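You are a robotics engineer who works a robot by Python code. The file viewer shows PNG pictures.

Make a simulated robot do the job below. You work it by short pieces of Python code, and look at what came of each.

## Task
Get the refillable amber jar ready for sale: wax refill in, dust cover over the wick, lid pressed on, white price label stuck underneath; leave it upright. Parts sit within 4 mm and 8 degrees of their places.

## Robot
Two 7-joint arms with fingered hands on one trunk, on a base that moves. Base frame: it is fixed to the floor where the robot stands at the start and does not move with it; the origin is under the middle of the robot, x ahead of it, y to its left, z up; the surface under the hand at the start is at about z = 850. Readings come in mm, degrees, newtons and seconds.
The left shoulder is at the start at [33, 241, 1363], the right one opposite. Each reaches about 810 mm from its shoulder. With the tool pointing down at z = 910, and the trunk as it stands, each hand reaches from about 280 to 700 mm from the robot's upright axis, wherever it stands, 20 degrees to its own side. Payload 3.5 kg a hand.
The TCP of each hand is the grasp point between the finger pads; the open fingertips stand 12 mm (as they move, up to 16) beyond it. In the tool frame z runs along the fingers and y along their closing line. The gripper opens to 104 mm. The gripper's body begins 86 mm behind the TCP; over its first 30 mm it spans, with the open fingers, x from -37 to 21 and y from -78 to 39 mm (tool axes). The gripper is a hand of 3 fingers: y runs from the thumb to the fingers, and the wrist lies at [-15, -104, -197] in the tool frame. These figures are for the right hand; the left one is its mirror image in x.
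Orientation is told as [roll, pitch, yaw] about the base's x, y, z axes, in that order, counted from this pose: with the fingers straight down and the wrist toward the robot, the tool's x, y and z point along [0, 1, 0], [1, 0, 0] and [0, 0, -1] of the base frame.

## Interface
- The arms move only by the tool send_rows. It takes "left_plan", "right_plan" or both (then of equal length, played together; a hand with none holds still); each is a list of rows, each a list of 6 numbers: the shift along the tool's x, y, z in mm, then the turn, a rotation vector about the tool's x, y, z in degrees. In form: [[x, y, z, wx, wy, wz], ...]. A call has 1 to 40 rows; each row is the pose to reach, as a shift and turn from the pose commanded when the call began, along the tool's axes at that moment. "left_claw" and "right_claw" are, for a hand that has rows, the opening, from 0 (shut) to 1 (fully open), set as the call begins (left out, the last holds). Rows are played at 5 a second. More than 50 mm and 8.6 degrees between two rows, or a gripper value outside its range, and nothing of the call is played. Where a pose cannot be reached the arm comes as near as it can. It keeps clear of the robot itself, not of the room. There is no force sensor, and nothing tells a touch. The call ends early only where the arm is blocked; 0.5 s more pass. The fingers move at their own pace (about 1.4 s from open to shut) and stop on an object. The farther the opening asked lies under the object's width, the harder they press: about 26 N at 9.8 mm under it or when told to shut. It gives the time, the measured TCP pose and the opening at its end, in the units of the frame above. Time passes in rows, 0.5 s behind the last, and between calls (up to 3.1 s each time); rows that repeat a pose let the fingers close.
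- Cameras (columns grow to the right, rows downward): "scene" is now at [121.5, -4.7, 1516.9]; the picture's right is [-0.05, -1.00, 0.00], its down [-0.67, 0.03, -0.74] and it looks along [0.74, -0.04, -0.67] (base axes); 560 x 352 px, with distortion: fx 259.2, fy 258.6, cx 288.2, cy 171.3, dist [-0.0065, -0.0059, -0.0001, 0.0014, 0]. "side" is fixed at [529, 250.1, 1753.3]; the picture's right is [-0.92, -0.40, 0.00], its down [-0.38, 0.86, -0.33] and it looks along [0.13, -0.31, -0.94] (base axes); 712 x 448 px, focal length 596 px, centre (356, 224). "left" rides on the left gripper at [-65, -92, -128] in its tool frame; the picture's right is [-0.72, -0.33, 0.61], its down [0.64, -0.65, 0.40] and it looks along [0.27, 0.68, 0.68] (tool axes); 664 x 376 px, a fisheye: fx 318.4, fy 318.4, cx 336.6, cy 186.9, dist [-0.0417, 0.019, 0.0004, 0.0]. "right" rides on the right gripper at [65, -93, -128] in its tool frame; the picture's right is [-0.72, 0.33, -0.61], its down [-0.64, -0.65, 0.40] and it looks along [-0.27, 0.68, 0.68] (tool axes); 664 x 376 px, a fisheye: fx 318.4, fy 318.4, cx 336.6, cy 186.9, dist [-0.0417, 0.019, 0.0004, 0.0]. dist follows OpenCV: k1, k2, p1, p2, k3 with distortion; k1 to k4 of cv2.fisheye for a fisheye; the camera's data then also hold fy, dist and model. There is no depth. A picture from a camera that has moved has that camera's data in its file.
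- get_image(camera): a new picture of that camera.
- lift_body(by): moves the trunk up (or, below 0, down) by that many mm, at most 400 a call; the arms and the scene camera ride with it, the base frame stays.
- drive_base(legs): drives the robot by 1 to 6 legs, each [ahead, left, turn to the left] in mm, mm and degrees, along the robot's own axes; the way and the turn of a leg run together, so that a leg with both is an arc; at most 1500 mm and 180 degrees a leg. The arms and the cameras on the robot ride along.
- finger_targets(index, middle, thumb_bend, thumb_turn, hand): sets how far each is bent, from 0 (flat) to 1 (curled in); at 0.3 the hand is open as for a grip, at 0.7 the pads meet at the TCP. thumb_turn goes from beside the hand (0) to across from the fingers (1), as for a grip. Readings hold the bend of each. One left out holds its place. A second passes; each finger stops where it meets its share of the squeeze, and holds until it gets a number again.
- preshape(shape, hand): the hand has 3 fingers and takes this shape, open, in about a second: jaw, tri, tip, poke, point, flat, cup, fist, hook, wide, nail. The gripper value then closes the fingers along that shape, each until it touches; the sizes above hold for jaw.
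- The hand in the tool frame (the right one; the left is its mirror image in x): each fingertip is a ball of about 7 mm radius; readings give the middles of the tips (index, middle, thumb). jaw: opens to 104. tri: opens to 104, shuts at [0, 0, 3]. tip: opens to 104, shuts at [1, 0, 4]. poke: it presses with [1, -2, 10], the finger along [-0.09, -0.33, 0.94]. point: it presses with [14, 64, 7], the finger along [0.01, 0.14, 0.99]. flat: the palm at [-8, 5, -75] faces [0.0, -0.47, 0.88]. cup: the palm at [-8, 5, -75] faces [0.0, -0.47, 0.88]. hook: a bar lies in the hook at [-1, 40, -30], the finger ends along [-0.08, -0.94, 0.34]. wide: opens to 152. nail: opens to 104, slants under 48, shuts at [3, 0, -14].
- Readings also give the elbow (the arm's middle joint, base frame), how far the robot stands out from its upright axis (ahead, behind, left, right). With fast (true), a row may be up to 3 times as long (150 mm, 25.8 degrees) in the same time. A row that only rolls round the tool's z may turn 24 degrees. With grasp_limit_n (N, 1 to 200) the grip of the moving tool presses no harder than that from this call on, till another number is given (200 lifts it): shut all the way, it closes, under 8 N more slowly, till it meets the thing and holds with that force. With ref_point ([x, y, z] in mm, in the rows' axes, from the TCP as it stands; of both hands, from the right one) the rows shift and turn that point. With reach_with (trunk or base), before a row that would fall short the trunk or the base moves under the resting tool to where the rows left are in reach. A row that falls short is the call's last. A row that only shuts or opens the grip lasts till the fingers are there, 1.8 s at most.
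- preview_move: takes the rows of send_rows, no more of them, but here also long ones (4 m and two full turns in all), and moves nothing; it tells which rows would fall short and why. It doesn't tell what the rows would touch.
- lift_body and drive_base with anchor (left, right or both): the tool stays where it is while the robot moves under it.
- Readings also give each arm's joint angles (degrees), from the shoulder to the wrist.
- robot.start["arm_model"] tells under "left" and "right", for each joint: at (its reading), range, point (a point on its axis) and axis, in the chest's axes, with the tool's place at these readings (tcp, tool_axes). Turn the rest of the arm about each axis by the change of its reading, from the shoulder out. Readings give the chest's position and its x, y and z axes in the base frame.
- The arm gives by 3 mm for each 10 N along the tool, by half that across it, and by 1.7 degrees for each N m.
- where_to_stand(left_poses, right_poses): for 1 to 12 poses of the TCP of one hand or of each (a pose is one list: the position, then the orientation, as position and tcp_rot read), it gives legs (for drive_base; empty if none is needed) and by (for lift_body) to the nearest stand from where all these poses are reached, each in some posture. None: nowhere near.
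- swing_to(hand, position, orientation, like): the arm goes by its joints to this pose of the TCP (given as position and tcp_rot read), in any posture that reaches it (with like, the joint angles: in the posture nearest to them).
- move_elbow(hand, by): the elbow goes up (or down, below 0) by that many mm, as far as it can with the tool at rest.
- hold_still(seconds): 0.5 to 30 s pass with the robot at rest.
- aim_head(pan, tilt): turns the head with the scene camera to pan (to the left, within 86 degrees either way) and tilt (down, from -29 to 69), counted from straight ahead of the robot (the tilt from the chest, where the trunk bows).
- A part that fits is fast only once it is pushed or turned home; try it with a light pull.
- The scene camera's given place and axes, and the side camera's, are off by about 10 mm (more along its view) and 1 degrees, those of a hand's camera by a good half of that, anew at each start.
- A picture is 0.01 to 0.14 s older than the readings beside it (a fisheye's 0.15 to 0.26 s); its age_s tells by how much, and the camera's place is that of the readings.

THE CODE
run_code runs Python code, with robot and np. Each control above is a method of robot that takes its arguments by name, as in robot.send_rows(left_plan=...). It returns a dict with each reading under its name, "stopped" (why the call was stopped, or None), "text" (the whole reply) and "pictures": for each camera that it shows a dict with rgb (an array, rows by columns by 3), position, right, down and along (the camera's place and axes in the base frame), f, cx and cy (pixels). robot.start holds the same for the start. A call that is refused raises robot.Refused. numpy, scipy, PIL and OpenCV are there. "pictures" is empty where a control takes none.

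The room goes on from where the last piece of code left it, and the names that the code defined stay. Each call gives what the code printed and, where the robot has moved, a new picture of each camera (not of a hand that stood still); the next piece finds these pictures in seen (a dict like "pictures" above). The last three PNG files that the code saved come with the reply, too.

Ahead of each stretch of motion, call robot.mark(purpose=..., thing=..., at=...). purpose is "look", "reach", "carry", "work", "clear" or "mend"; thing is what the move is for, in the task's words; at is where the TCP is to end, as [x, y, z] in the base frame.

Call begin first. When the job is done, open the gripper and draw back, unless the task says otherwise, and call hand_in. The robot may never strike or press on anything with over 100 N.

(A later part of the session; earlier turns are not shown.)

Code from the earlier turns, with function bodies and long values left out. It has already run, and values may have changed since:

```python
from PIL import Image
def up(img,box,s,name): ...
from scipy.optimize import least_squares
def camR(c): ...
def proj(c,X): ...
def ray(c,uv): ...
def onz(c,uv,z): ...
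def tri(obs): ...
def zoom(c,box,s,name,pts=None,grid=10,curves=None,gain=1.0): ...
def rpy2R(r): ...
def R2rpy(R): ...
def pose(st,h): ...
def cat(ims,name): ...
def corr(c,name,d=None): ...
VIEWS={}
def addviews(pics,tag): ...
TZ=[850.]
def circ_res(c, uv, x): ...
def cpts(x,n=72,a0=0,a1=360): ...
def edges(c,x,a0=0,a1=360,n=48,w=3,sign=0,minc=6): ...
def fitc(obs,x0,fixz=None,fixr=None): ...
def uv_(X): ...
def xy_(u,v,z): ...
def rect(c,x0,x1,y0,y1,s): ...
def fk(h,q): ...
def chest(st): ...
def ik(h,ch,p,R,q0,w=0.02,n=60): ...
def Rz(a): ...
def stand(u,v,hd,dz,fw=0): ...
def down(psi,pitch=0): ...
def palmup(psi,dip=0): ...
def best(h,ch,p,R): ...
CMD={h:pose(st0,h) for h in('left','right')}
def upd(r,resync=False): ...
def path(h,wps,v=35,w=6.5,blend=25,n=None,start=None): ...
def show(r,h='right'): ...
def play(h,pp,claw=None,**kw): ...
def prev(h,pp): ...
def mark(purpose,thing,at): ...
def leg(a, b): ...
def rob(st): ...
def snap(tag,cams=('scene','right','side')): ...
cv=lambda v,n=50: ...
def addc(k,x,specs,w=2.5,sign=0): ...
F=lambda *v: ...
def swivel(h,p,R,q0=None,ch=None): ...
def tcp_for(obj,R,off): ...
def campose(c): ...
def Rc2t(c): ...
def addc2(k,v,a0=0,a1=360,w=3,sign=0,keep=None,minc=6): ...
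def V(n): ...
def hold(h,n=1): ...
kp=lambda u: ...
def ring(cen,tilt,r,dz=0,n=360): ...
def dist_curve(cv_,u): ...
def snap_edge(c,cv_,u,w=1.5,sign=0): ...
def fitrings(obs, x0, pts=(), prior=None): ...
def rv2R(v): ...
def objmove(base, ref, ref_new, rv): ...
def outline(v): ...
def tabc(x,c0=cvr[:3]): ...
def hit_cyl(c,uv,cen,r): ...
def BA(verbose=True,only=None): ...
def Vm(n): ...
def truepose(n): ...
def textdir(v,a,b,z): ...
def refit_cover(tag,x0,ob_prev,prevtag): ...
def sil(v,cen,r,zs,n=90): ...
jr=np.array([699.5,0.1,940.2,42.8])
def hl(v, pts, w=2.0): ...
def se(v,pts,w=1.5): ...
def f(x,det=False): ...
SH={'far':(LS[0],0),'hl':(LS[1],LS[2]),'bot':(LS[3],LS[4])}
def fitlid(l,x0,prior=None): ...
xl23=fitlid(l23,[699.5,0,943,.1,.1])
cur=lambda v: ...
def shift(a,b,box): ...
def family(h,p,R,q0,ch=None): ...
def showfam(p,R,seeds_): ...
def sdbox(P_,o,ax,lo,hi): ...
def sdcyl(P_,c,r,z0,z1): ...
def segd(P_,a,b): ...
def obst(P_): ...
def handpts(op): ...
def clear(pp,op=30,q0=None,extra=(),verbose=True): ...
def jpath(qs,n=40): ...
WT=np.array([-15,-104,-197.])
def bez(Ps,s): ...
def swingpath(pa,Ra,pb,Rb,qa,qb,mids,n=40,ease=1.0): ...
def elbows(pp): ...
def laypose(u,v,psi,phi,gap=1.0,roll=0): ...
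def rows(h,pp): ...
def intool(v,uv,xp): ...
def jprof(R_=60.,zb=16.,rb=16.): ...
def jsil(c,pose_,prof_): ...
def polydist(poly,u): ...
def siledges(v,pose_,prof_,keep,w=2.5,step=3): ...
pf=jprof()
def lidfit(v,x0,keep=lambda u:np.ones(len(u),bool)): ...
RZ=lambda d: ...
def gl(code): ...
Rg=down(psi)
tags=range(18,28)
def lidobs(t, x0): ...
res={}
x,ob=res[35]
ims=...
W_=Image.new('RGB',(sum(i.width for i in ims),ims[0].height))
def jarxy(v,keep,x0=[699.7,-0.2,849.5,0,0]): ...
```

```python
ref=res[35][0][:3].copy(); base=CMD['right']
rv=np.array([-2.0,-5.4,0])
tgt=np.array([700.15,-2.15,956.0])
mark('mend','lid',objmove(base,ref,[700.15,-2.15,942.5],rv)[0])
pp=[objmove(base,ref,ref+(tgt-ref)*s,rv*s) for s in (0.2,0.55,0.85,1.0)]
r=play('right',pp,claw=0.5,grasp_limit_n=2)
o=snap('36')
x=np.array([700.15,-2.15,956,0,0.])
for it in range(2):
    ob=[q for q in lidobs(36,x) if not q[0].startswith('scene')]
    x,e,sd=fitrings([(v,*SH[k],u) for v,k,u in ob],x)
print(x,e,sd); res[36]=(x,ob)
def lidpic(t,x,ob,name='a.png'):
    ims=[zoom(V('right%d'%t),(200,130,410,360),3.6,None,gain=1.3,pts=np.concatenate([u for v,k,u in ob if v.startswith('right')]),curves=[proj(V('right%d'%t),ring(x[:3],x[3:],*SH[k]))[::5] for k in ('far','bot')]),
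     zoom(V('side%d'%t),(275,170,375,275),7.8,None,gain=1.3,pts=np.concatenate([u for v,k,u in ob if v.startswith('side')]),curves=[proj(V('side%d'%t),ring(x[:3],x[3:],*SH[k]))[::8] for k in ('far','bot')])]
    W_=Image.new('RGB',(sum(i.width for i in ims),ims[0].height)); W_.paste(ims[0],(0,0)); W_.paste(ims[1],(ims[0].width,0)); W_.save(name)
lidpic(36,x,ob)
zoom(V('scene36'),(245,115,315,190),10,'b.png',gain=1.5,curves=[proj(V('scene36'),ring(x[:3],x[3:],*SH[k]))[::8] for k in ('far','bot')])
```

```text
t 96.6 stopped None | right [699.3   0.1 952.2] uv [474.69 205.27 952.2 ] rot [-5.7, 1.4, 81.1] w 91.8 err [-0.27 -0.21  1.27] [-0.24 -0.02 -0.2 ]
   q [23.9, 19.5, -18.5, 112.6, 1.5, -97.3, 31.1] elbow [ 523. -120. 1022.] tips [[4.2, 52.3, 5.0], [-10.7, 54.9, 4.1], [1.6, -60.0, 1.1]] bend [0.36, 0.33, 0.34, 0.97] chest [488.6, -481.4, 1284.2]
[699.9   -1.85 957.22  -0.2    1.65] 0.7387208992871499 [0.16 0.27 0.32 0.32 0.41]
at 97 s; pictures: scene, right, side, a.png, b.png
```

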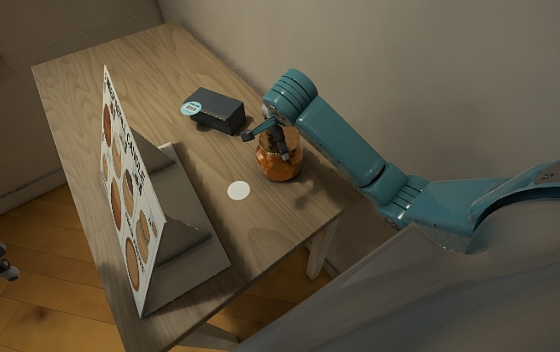

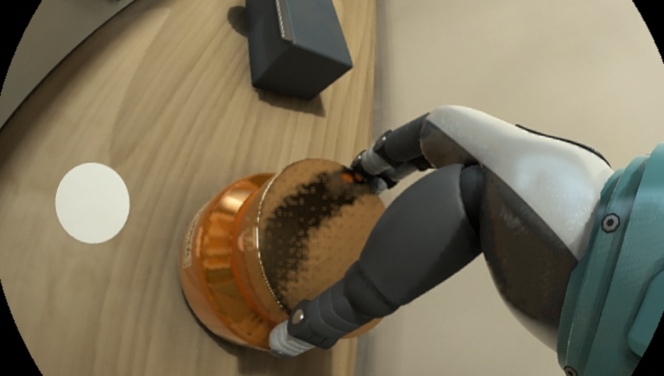

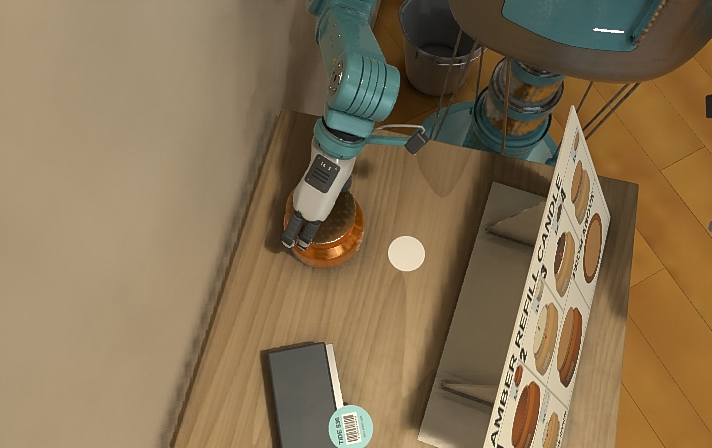

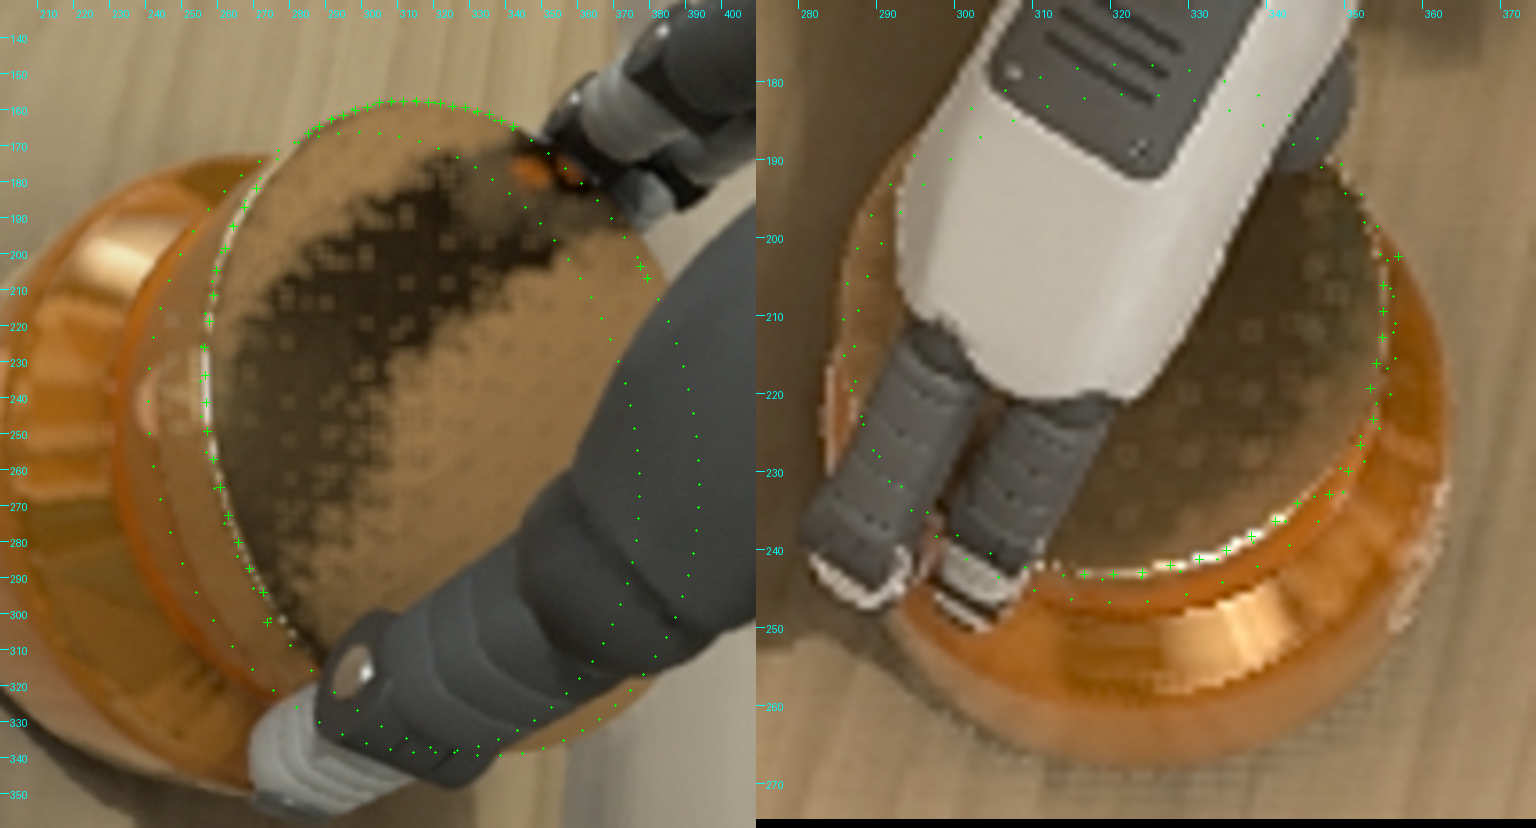

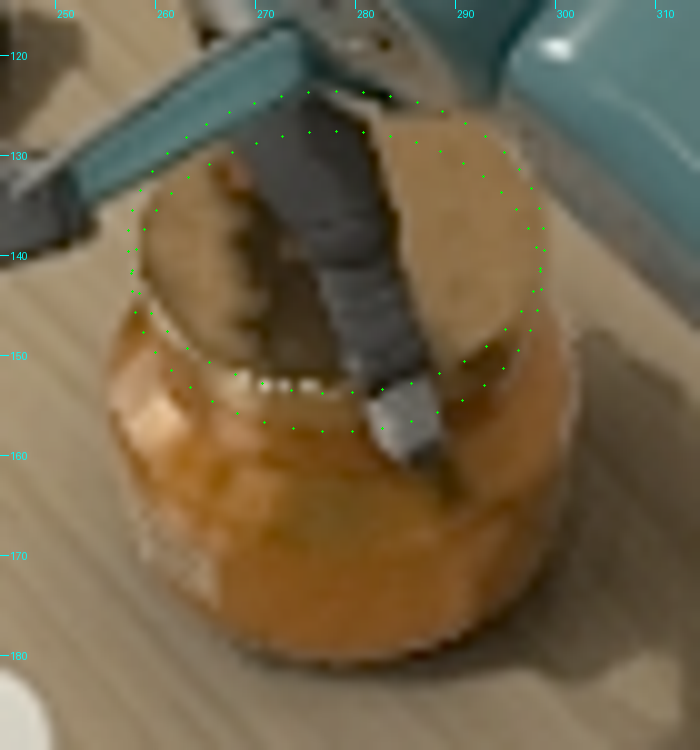

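```python
pb,Rb=CMD['right']
mark('mend','lid',pb+[0,0,-15.5])
pp=[(pb+[0.1*s/15.5,-0.15*s/15.5,-s],Rb) for s in (1.5,4.5,8.5,12,14.5,15.5)]
r=play('right',pp)
o=snap('37')
x=np.array([700.15,-2.15,942.5,0,0.])
for it in range(2):
    ob=[q for q in lidobs(37,x) if not q[0].startswith('scene')]
    x,e,sd=fitrings([(v,*SH[k],u) for v,k,u in ob],x)
print(x,e,sd); res[37]=(x,ob)
lidpic(37,x,ob)
zoom(V('scene37'),(245,115,315,190),10,'b.png',gain=1.5,curves=[proj(V('scene37'),ring([700.15,-2.1,942.5],[0,0],*SH[k]))[::8] for k in ('far','bot')])
jk=lambda p:(p[0]>305 and p[1]>252) or (p[0]>356 and 203<p[1]<230)
print(jarxy('side37',jk))
```

```text
t 98.1 stopped None | right [699.5  -0.  936.1] uv [474.87 205.14 936.1 ] rot [-5.7, 1.3, 81.1] w 92.5 err [-0.17 -0.16  0.67] [-0.14 -0.04 -0.2 ]
   q [22.3, 19.4, -18.9, 111.2, 0.7, -94.4, 31.7] elbow [ 521. -125. 1018.] tips [[6.2, 52.3, 3.0], [-11.4, 54.1, 4.3], [1.6, -60.0, 1.1]] bend [0.35, 0.34, 0.34, 0.97] chest [488.5, -481.7, 1284.2]
[699.48  -3.39 944.42  -1.2   -0.08] 0.8422117599702277 [0.19 0.33 0.5  0.34 0.31]
(array([699.73,  -1.81]), np.float64(0.35), 29)
at 98 s; pictures: scene, right, side, a.png, b.png
```

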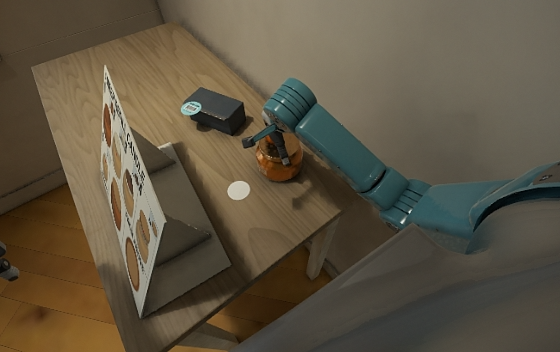

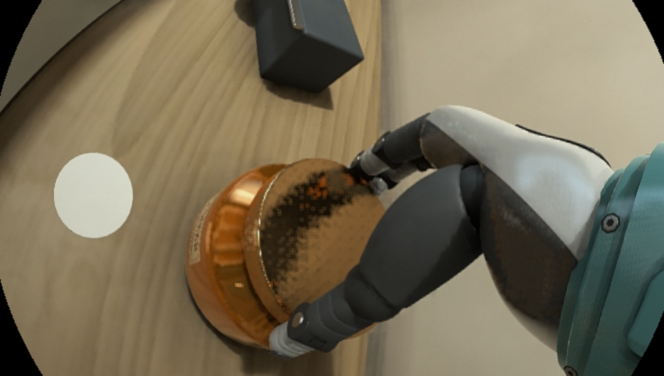

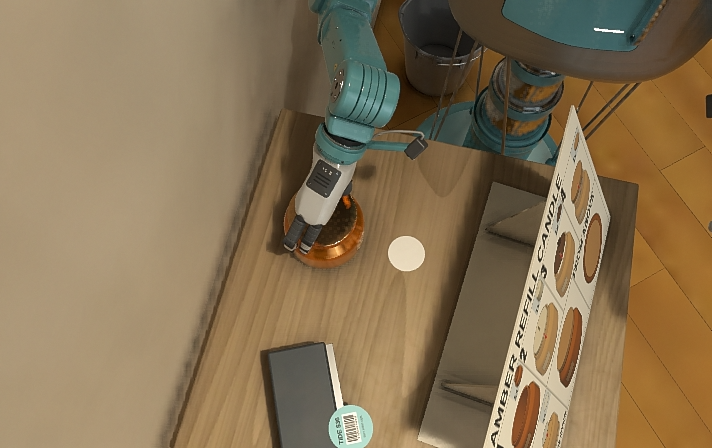

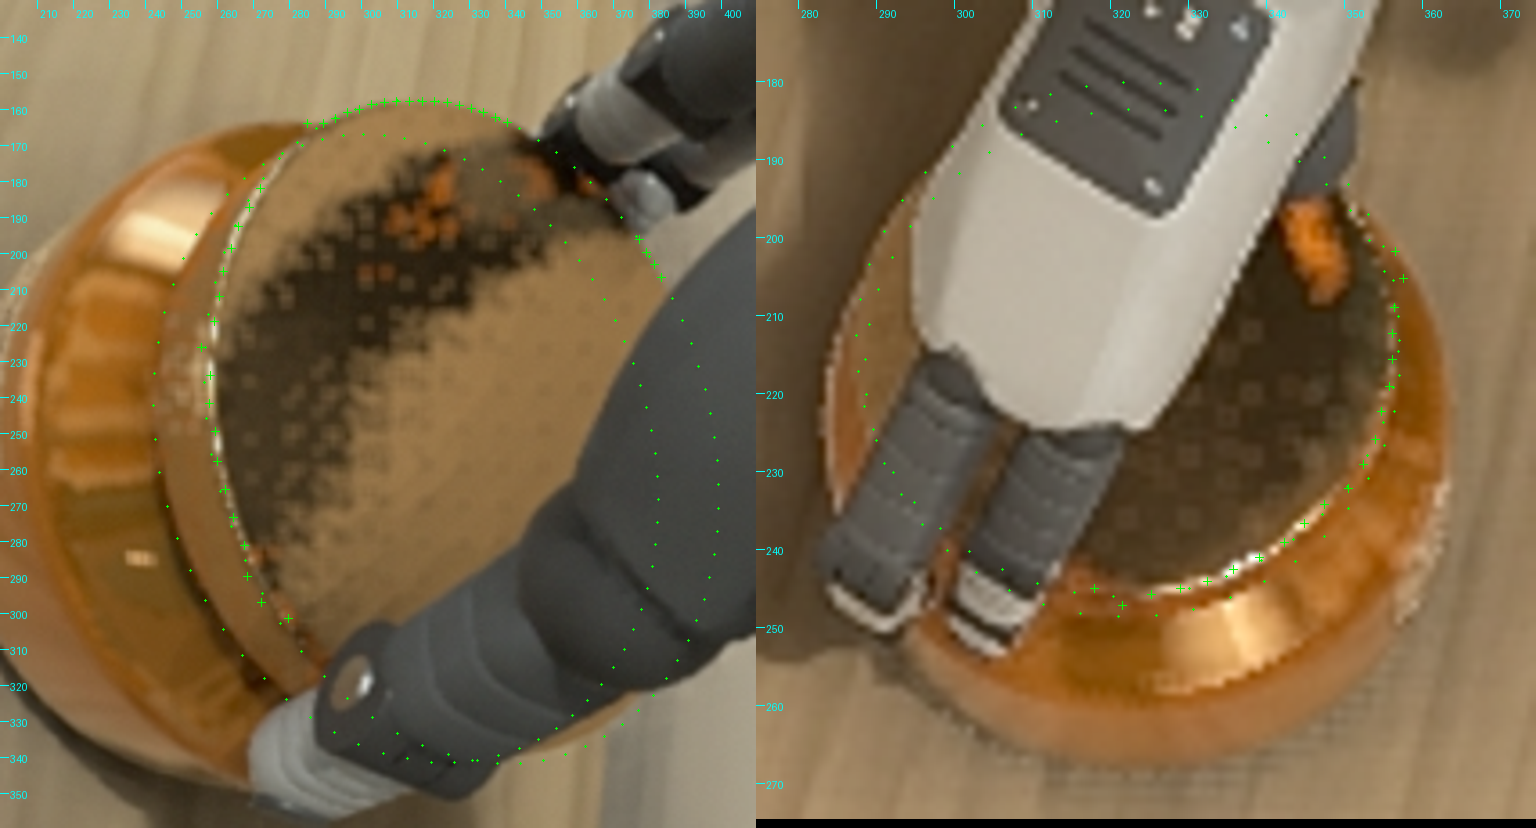

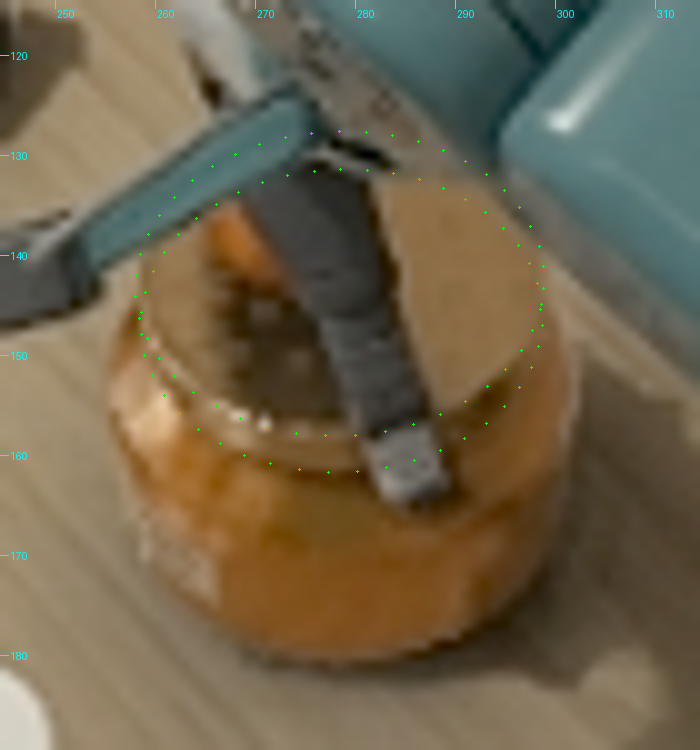

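```python
pb,Rb=CMD['right']
JX=np.array([699.9,-1.8])
PT=tcp_for([JX[0],JX[1],960],Rg,[-1.5,0,0])
mark('mend','lid',PT)
pp=hold('right',1)+path('right',[(PT,Rg)],v=10,w=3)
print(len(pp))
r=play('right',pp,claw=0.72,grasp_limit_n=200)
o=snap('38')
def three(ts,name):
    W_=Image.new('RGB',(540*len(ts),1080))
    for i,t in enumerate(ts):
        W_.paste(zoom(V('side%d'%t),(310,205,370,265),9,None,gain=1.3),(540*i,0))
        W_.paste(zoom(V('scene%d'%t),(254,132,304,182),10.8,None,gain=1.5),(540*i,540))
    W_.save(name)
three([34,37,38],'a.png')
```

```text
6
t 101.1 stopped None | right [697.8  -1.7 960.8] uv [472.89 203.77 960.8 ] rot [-0.2, 0.0, 81.2] w 111.2 err [-0.62 -0.13  0.8 ] [-0.03 -0.2  -0.16]
   q [21.6, 19.8, -14.5, 115.8, 5.3, -95.1, 31.8] elbow [ 526. -129. 1020.] tips [[5.4, 60.6, 1.4], [-10.8, 62.2, 3.7], [0.3, -61.3, -0.5]] bend [0.29, 0.29, 0.38, 0.97] chest [488.6, -481.4, 1284.2]
at 101 s; pictures: scene, right, side, a.png
```

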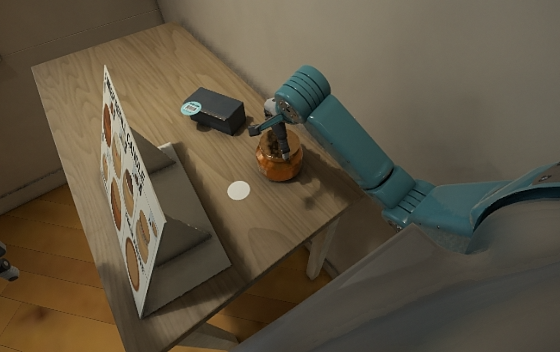

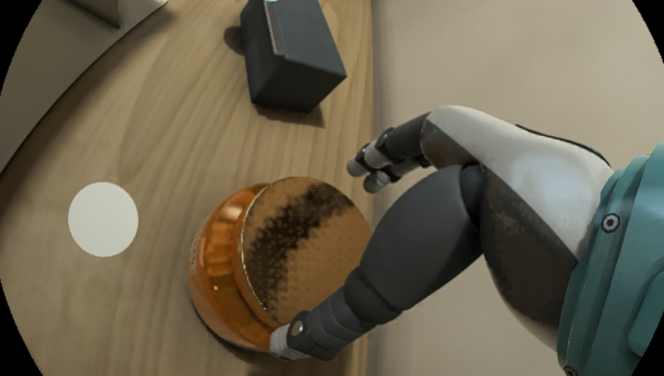

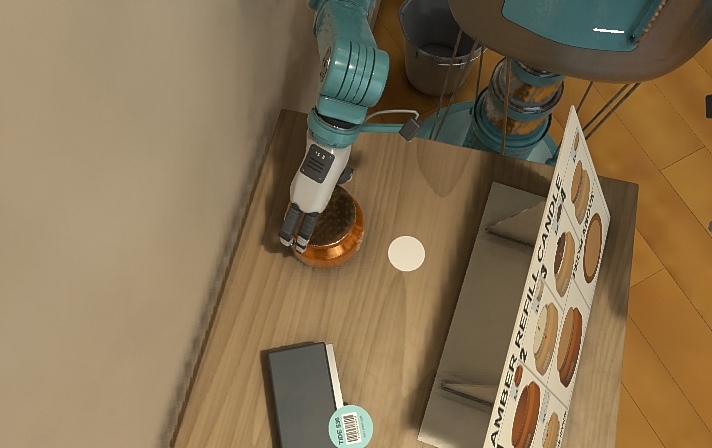

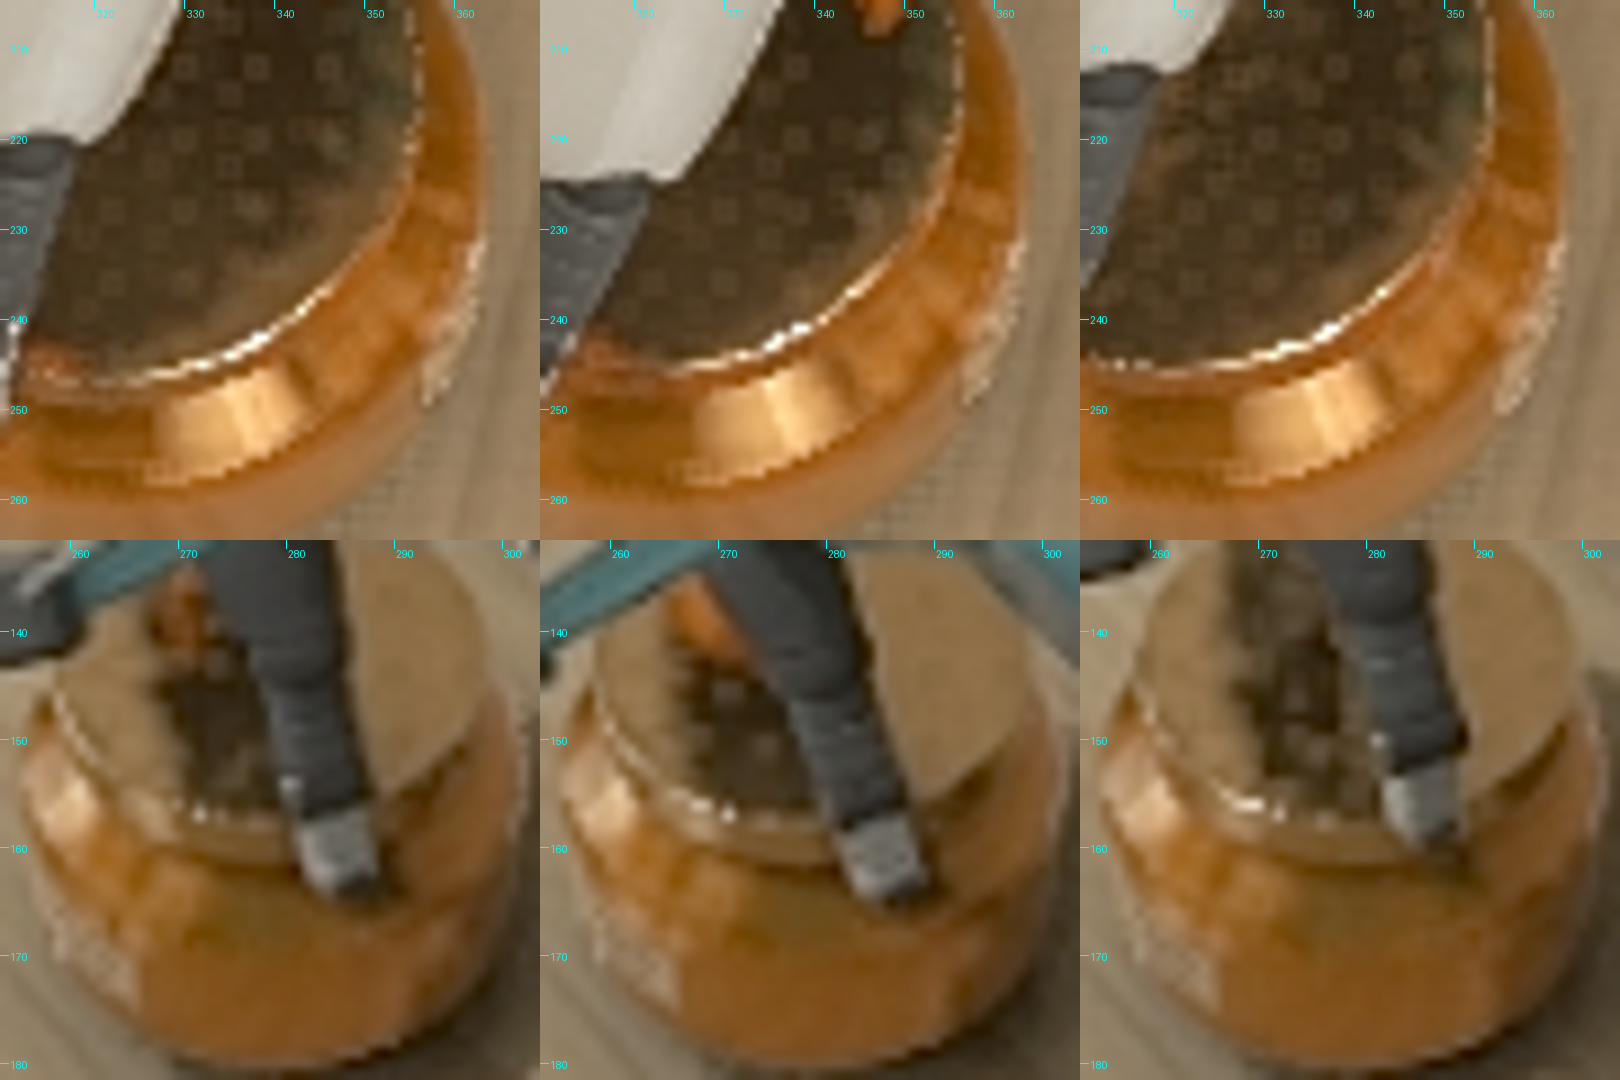

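```python
def lidobs2(t,x0,cams=('right','side','scene')):
    out=[]
    if 'right' in cams:
        v='right%d'%t; c=V(v)
        q=proj(c,ring(x0[:3],x0[3:],*SH['hl']))[:-1:4]; m_=(q[:,0]<268)&(q[:,1]>192)&(q[:,1]<300); qq=q[m_]; qq=qq[np.argsort(qq[:,1])]
        out.append((v,'hl',hl(v,qq,w=2.5)))
        q=proj(c,ring(x0[:3],x0[3:],*SH['far']))[:-1:3]; m_=(q[:,0]>272)&(q[:,1]<232); out.append((v,'far',se(v,q[m_],w=2.5)))
    if 'side' in cams:
        v='side%d'%t; c=V(v)
        q=proj(c,ring(x0[:3],x0[3:],*SH['hl']))[:-1:5]; m_=(q[:,0]>311)&(q[:,1]>206); qq=q[m_]; a=np.arctan2(qq[:,1]-212,qq[:,0]-320); qq=qq[np.argsort(a)]
        out.append((v,'hl',hl(v,qq,w=1.2)))
    if 'scene' in cams:
        v='scene%d'%t; c=V(v)
        q=proj(c,ring(x0[:3],x0[3:],*SH['far']))[:-1:8]; m_=(q[:,0]>290)&(q[:,1]>130)&(q[:,1]<142); out.append((v,'far',se(v,q[m_],w=1.5)))
    return out
def lidrep(t,x0):
    x=np.array(x0,float)
    for it in range(2):
        ob=lidobs2(t,x); x,e,sd=fitrings([(v,*SH[k],u) for v,k,u in ob],x)
    # side camera alone, level lid at 942
    xs,es,_=fitrings([(v,*SH[k],u) for v,k,u in ob if v.startswith('side')],x,prior=lambda a:100*np.array([a[2]-942,a[3],a[4]]))
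    j=jarxy('side%d'%t,jk)[0]
    print(t,'all',x.round(2),round(e,2),'| side',xs[:2].round(2),round(es,2),'jar',j,'lid-jar',(xs[:2]-j).round(2)); return x,ob
for t,x0 in [(23,[700.5,0.5,942,0,0]),(33,[700.5,-0.6,942,0,0]),(38,[700.8,-2.2,943,0,0])]:
    x,ob=lidrep(t,x0)
lidpic(38,x,ob)
def sideonly(t,x0):
    x=np.array(x0,float)
    for it in range(3):
        ob=lidobs2(t,x,('side',)); x,es,_=fitrings([(v,*SH[k],u) for v,k,u in ob],x,prior=lambda a:100*np.array([a[2]-942,a[3],a[4]]))
    j=jarxy('side%d'%t,jk)[0]; print(t,x[:2].round(2),round(es,2),j,'lid-jar',(x[:2]-j).round(2))
for t,x0 in [(22,[700.3,0]),(23,[700.3,0]),(24,[700.3,0]),(25,[700.3,0]),(26,[700.5,-0.5]),(27,[700.5,-0.5]),(32,[700.5,-0.5]),(33,[700.5,-0.5]),(34,[700,-1.8]),(37,[700,-2.5]),(38,[700.8,-2.5])]:
    sideonly(t,x0+[942,0,0])
```

```text
23 all [700.56   0.9  942.2   -0.18  -1.35] 0.59 | side [699.64   0.68] 0.49 jar [699.56  -0.15] lid-jar [0.08 0.83]
33 all [701.27   0.2  941.7   -1.04  -0.13] 0.41 | side [700.23   0.22] 0.34 jar [700.42  -0.55] lid-jar [-0.19  0.77]
38 all [701.01  -2.33 943.76   0.31  -0.49] 0.36 | side [701.19  -2.77] 0.43 jar [699.82  -1.77] lid-jar [ 1.37 -1.  ]
22 [700.81   0.42] 0.47 [699.58  -0.13] lid-jar [1.23 0.55]
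23 [699.64   0.88] 0.55 [699.56  -0.15] lid-jar [0.08 1.03]
24 [699.75   0.33] 0.46 [699.63  -0.09] lid-jar [0.12 0.42]
25 [699.77   0.65] 0.31 [699.74   0.06] lid-jar [0.03 0.59]
26 [700.28   0.31] 0.47 [700.36  -0.45] lid-jar [-0.08  0.76]
27 [700.25  -0.27] 0.32 [700.53  -0.36] lid-jar [-0.28  0.09]
32 [700.41   0.01] 0.49 [700.36  -0.62] lid-jar [0.05 0.63]
33 [700.22   0.14] 0.39 [700.42  -0.55] lid-jar [-0.2   0.69]
34 [699.57  -1.76] 0.27 [699.76  -1.63] lid-jar [-0.19 -0.13]
37 [699.84  -3.83] 0.44 [699.73  -1.81] lid-jar [ 0.11 -2.02]
38 [701.18  -2.78] 0.42 [699.82  -1.77] lid-jar [ 1.36 -1.01]
at 101 s; pictures: a.png
```

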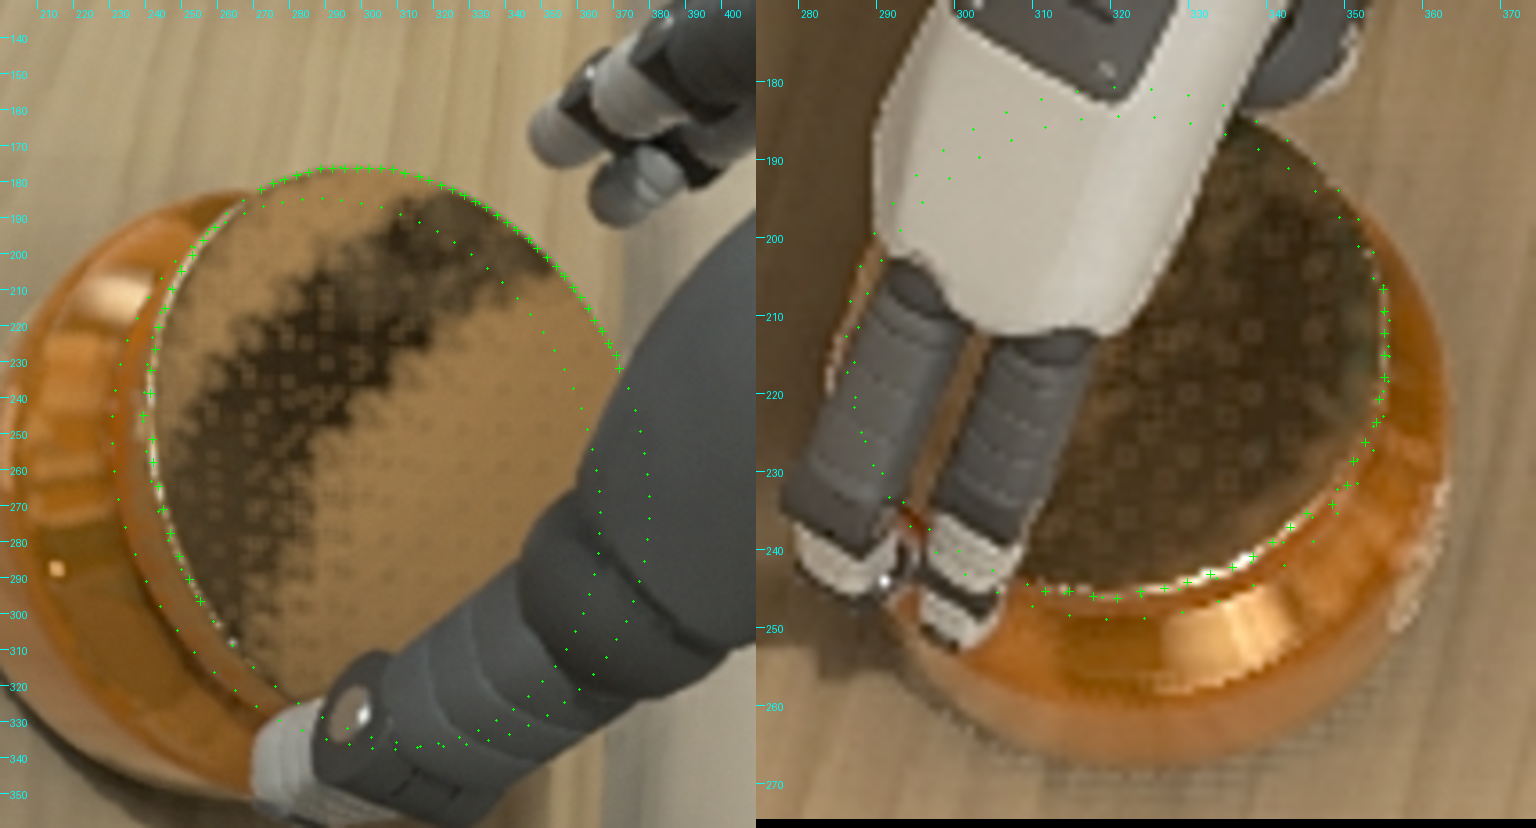

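```python
pb,Rb=CMD['right']
P1=pb+[1.0,-1.0,0]
mark('mend','lid',[pb[0],pb[1],953])
zs=[(1.0,-1.0,957),(1.0,-1.0,954),(0.4,-0.4,952.5),(0,0.1,951),(0,0,947),(0,0,942),(0,0,939),(0,0,939),(0,0,939),(0,0,943),(0,0,951),(0,0,958),(0,0,961)]
pp=hold('right',1)+[(np.array([pb[0]+a,pb[1]+b,z]),Rb) for a,b,z in zs]
r=play('right',pp[:10],claw=0.42)
o=snap('39')
sideonly(39,[700.2,-1.8,942,0,0])
three([33,38,39],'a.png')
```

```text
t 104.7 stopped None | right [698.1  -0.5 955.2] uv [473.4 204.9 955.2] rot [0.0, -0.4, 81.0] w 64.1 err [-0.32  1.07 16.2 ] [ 0.4  -0.06 -0.36]
   q [20.9, 19.7, -14.5, 114.6, 4.9, -93.0, 31.9] elbow [ 526. -133. 1019.] tips [[6.8, 40.2, 4.0], [-11.2, 38.1, 3.3], [-0.2, -41.9, 2.7]] bend [0.45, 0.47, 0.45, 1.0] chest [487.2, -483.9, 1285.3]
39 [701.23  -2.36] 0.35 [699.48  -1.66] lid-jar [ 1.75 -0.7 ]
at 105 s; pictures: scene, right, side, a.png
```

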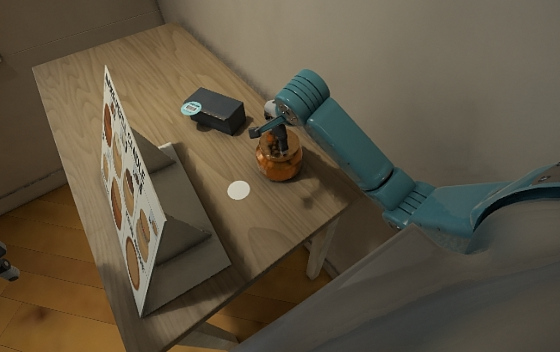

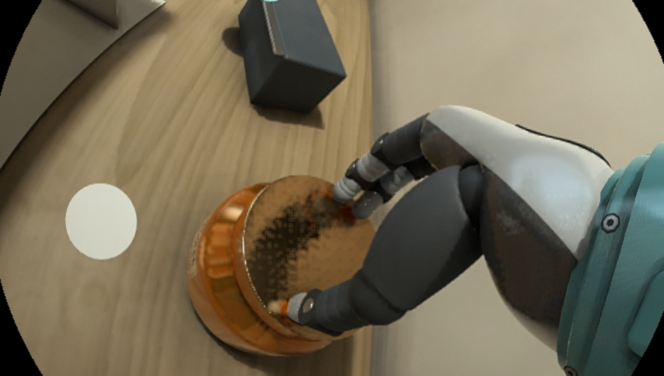

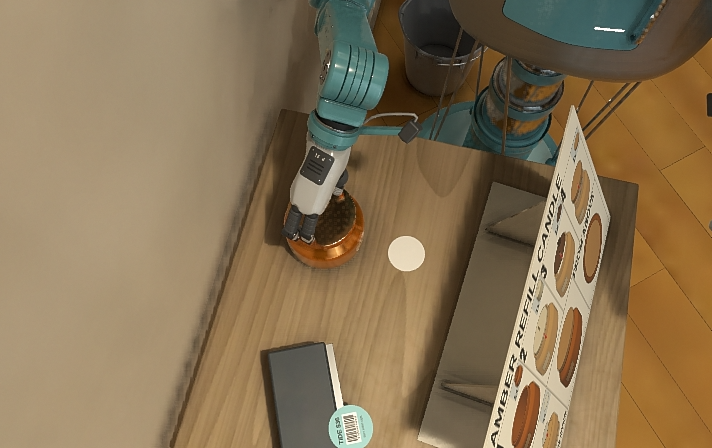

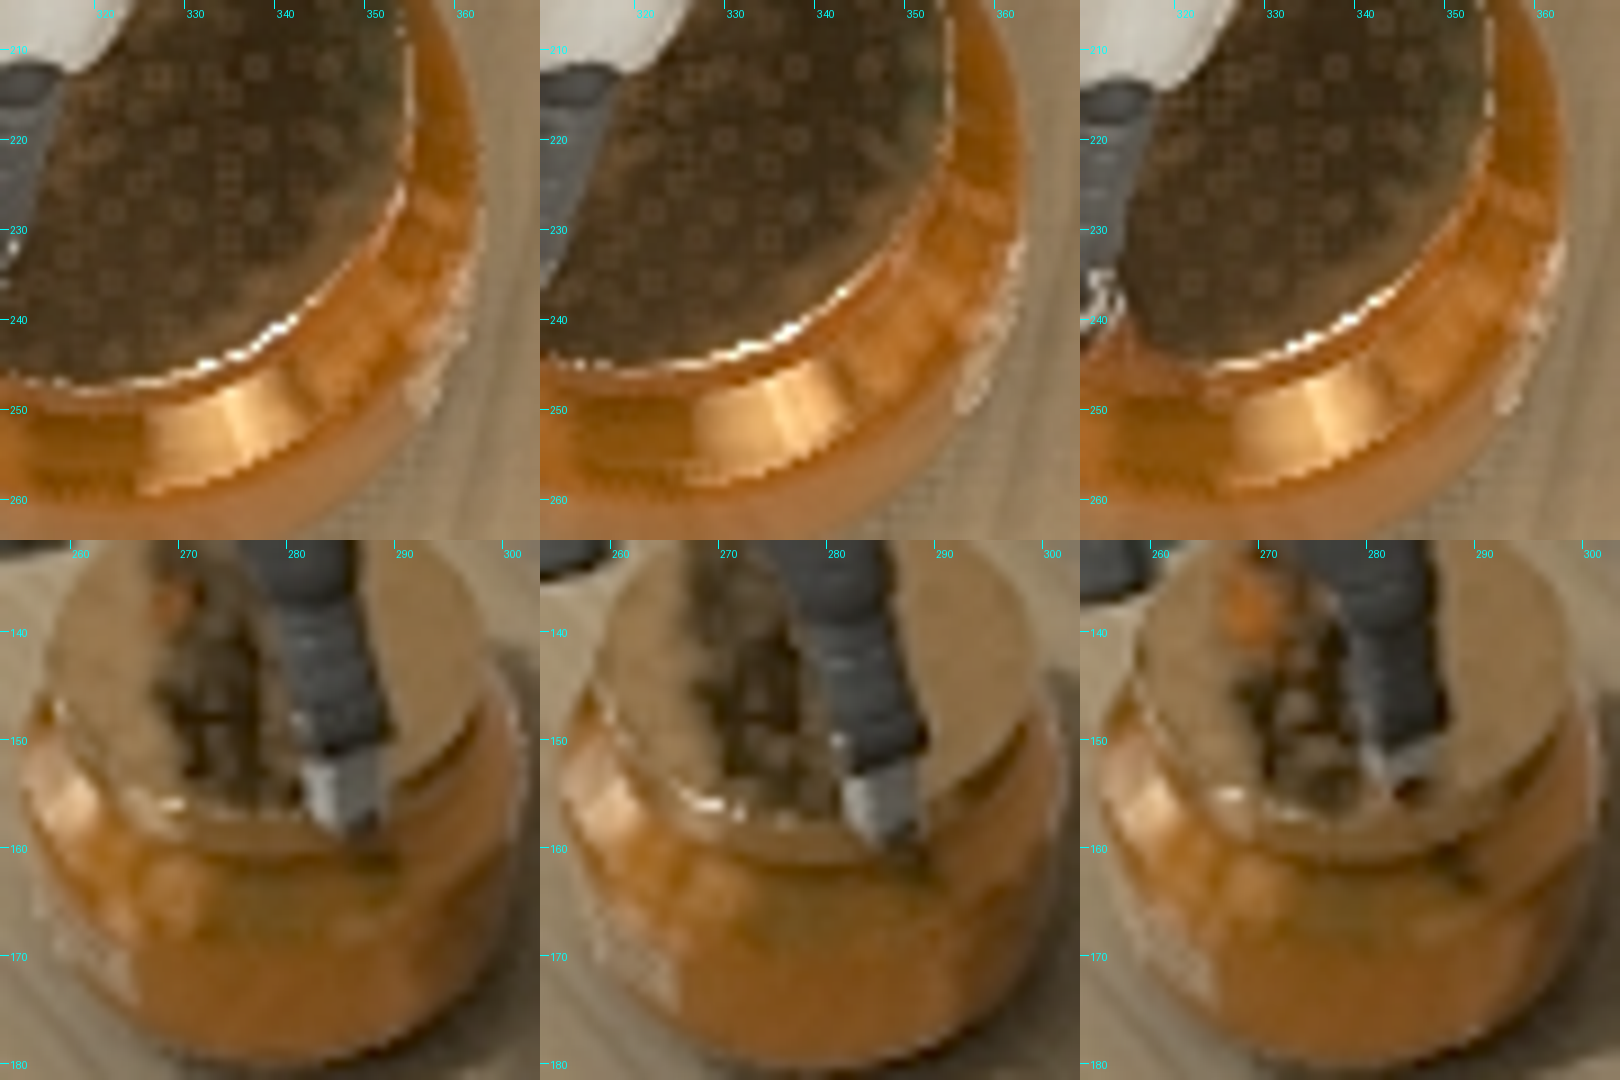

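```python
pb,Rb=CMD['right']
PL=tcp_for([700.9,-1.0,938.5],Rg,[-1.2,0,0])
mark('work','lid',PL)
r=play('right',[(np.array([pb[0],pb[1],z]),Rb) for z in (946,955,960)])
pp=hold('right',1)+path('right',[(PL,Rg)],v=12)
r=play('right',pp,claw=0.76)
r=play('right',hold('right',2),claw=0.55,grasp_limit_n=2)
o=snap('40'); sideonly(40,[701,-2.4,942,0,0])
r=play('right',[(PL+[0,0,z],Rg) for z in (1,2.5,4,5)])
o=snap('41'); sideonly(41,[701,-2.4,942,0,0])
ims=[zoom(V(v),(180,140,400,370),3.2,None,gain=1.3) for v in ['right40','right41']]
W_=Image.new('RGB',(sum(i.width for i in ims),ims[0].height)); W_.paste(ims[0],(0,0)); W_.paste(ims[1],(ims[0].width,0)); W_.save('b.png')
three([39,40,41],'a.png')
```

```text
t 105.8 stopped None | right [696.7  -1.3 961.3] uv [471.88 204.36 961.3 ] rot [-0.2, 0.0, 81.1] w 63.1 err [-1.72  0.27  1.3 ] [-0.03 -0.2  -0.26]
   q [21.8, 19.5, -14.6, 115.5, 5.1, -95.1, 31.6] elbow [ 526. -128. 1017.] tips [[6.3, 38.6, 4.0], [-10.7, 39.2, 4.6], [0.2, -39.4, 2.1]] bend [0.46, 0.46, 0.46, 0.99] chest [487.5, -481.8, 1284.7]
t 108.0 stopped None | right [700.2  -1.3 938.5] uv [475.32 203.74 938.5 ] rot [-0.2, 0.2, 81.1] w 112.0 err [ 0.49 -0.48  0.  ] [-0.23 -0.17 -0.26]
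   q [19.1, 19.6, -14.7, 113.6, 4.2, -90.7, 32.0] elbow [ 528. -142. 1014.] tips [[6.5, 62.2, 1.7], [-11.0, 63.5, 1.5], [-0.3, -65.8, -0.7]] bend [0.27, 0.27, 0.17, 0.97] chest [487.6, -481.9, 1284.8]
t 109.4 stopped None | right [699.4  -0.7 938.1] uv [474.65 204.47 938.1 ] rot [-0.2, 0.2, 81.1] w 91.8 err [-0.31  0.12 -0.4 ] [-0.23 -0.17 -0.26]
   q [19.3, 19.6, -14.7, 113.5, 4.3, -90.8, 32.0] elbow [ 525. -142. 1014.] tips [[5.8, 53.5, 3.9], [-11.3, 54.7, 4.2], [-0.7, -59.8, 1.1]] bend [0.34, 0.33, 0.35, 0.97] chest [487.6, -481.7, 1284.8]
40 [700.92  -3.26] 0.37 [699.27  -1.95] lid-jar [ 1.65 -1.31]
t 110.5 stopped None | right [698.5  -0.9 942.8] uv [473.72 204.43 942.8 ] rot [-0.2, 0.2, 81.1] w 101.3 err [-1.21 -0.08 -0.7 ] [-0.23 -0.17 -0.26]
   q [19.7, 19.7, -14.5, 113.9, 4.6, -91.5, 31.8] elbow [ 525. -138. 1015.] tips [[5.7, 52.9, 4.3], [-11.3, 54.7, 4.2], [1.9, -59.9, 0.8]] bend [0.35, 0.34, 0.38, 0.98] chest [487.6, -481.7, 1284.8]
41 [700.96  -2.98] 0.51 [699.33  -1.98] lid-jar [ 1.63 -1.  ]
at 111 s; pictures: scene, right, side, b.png, a.png
```

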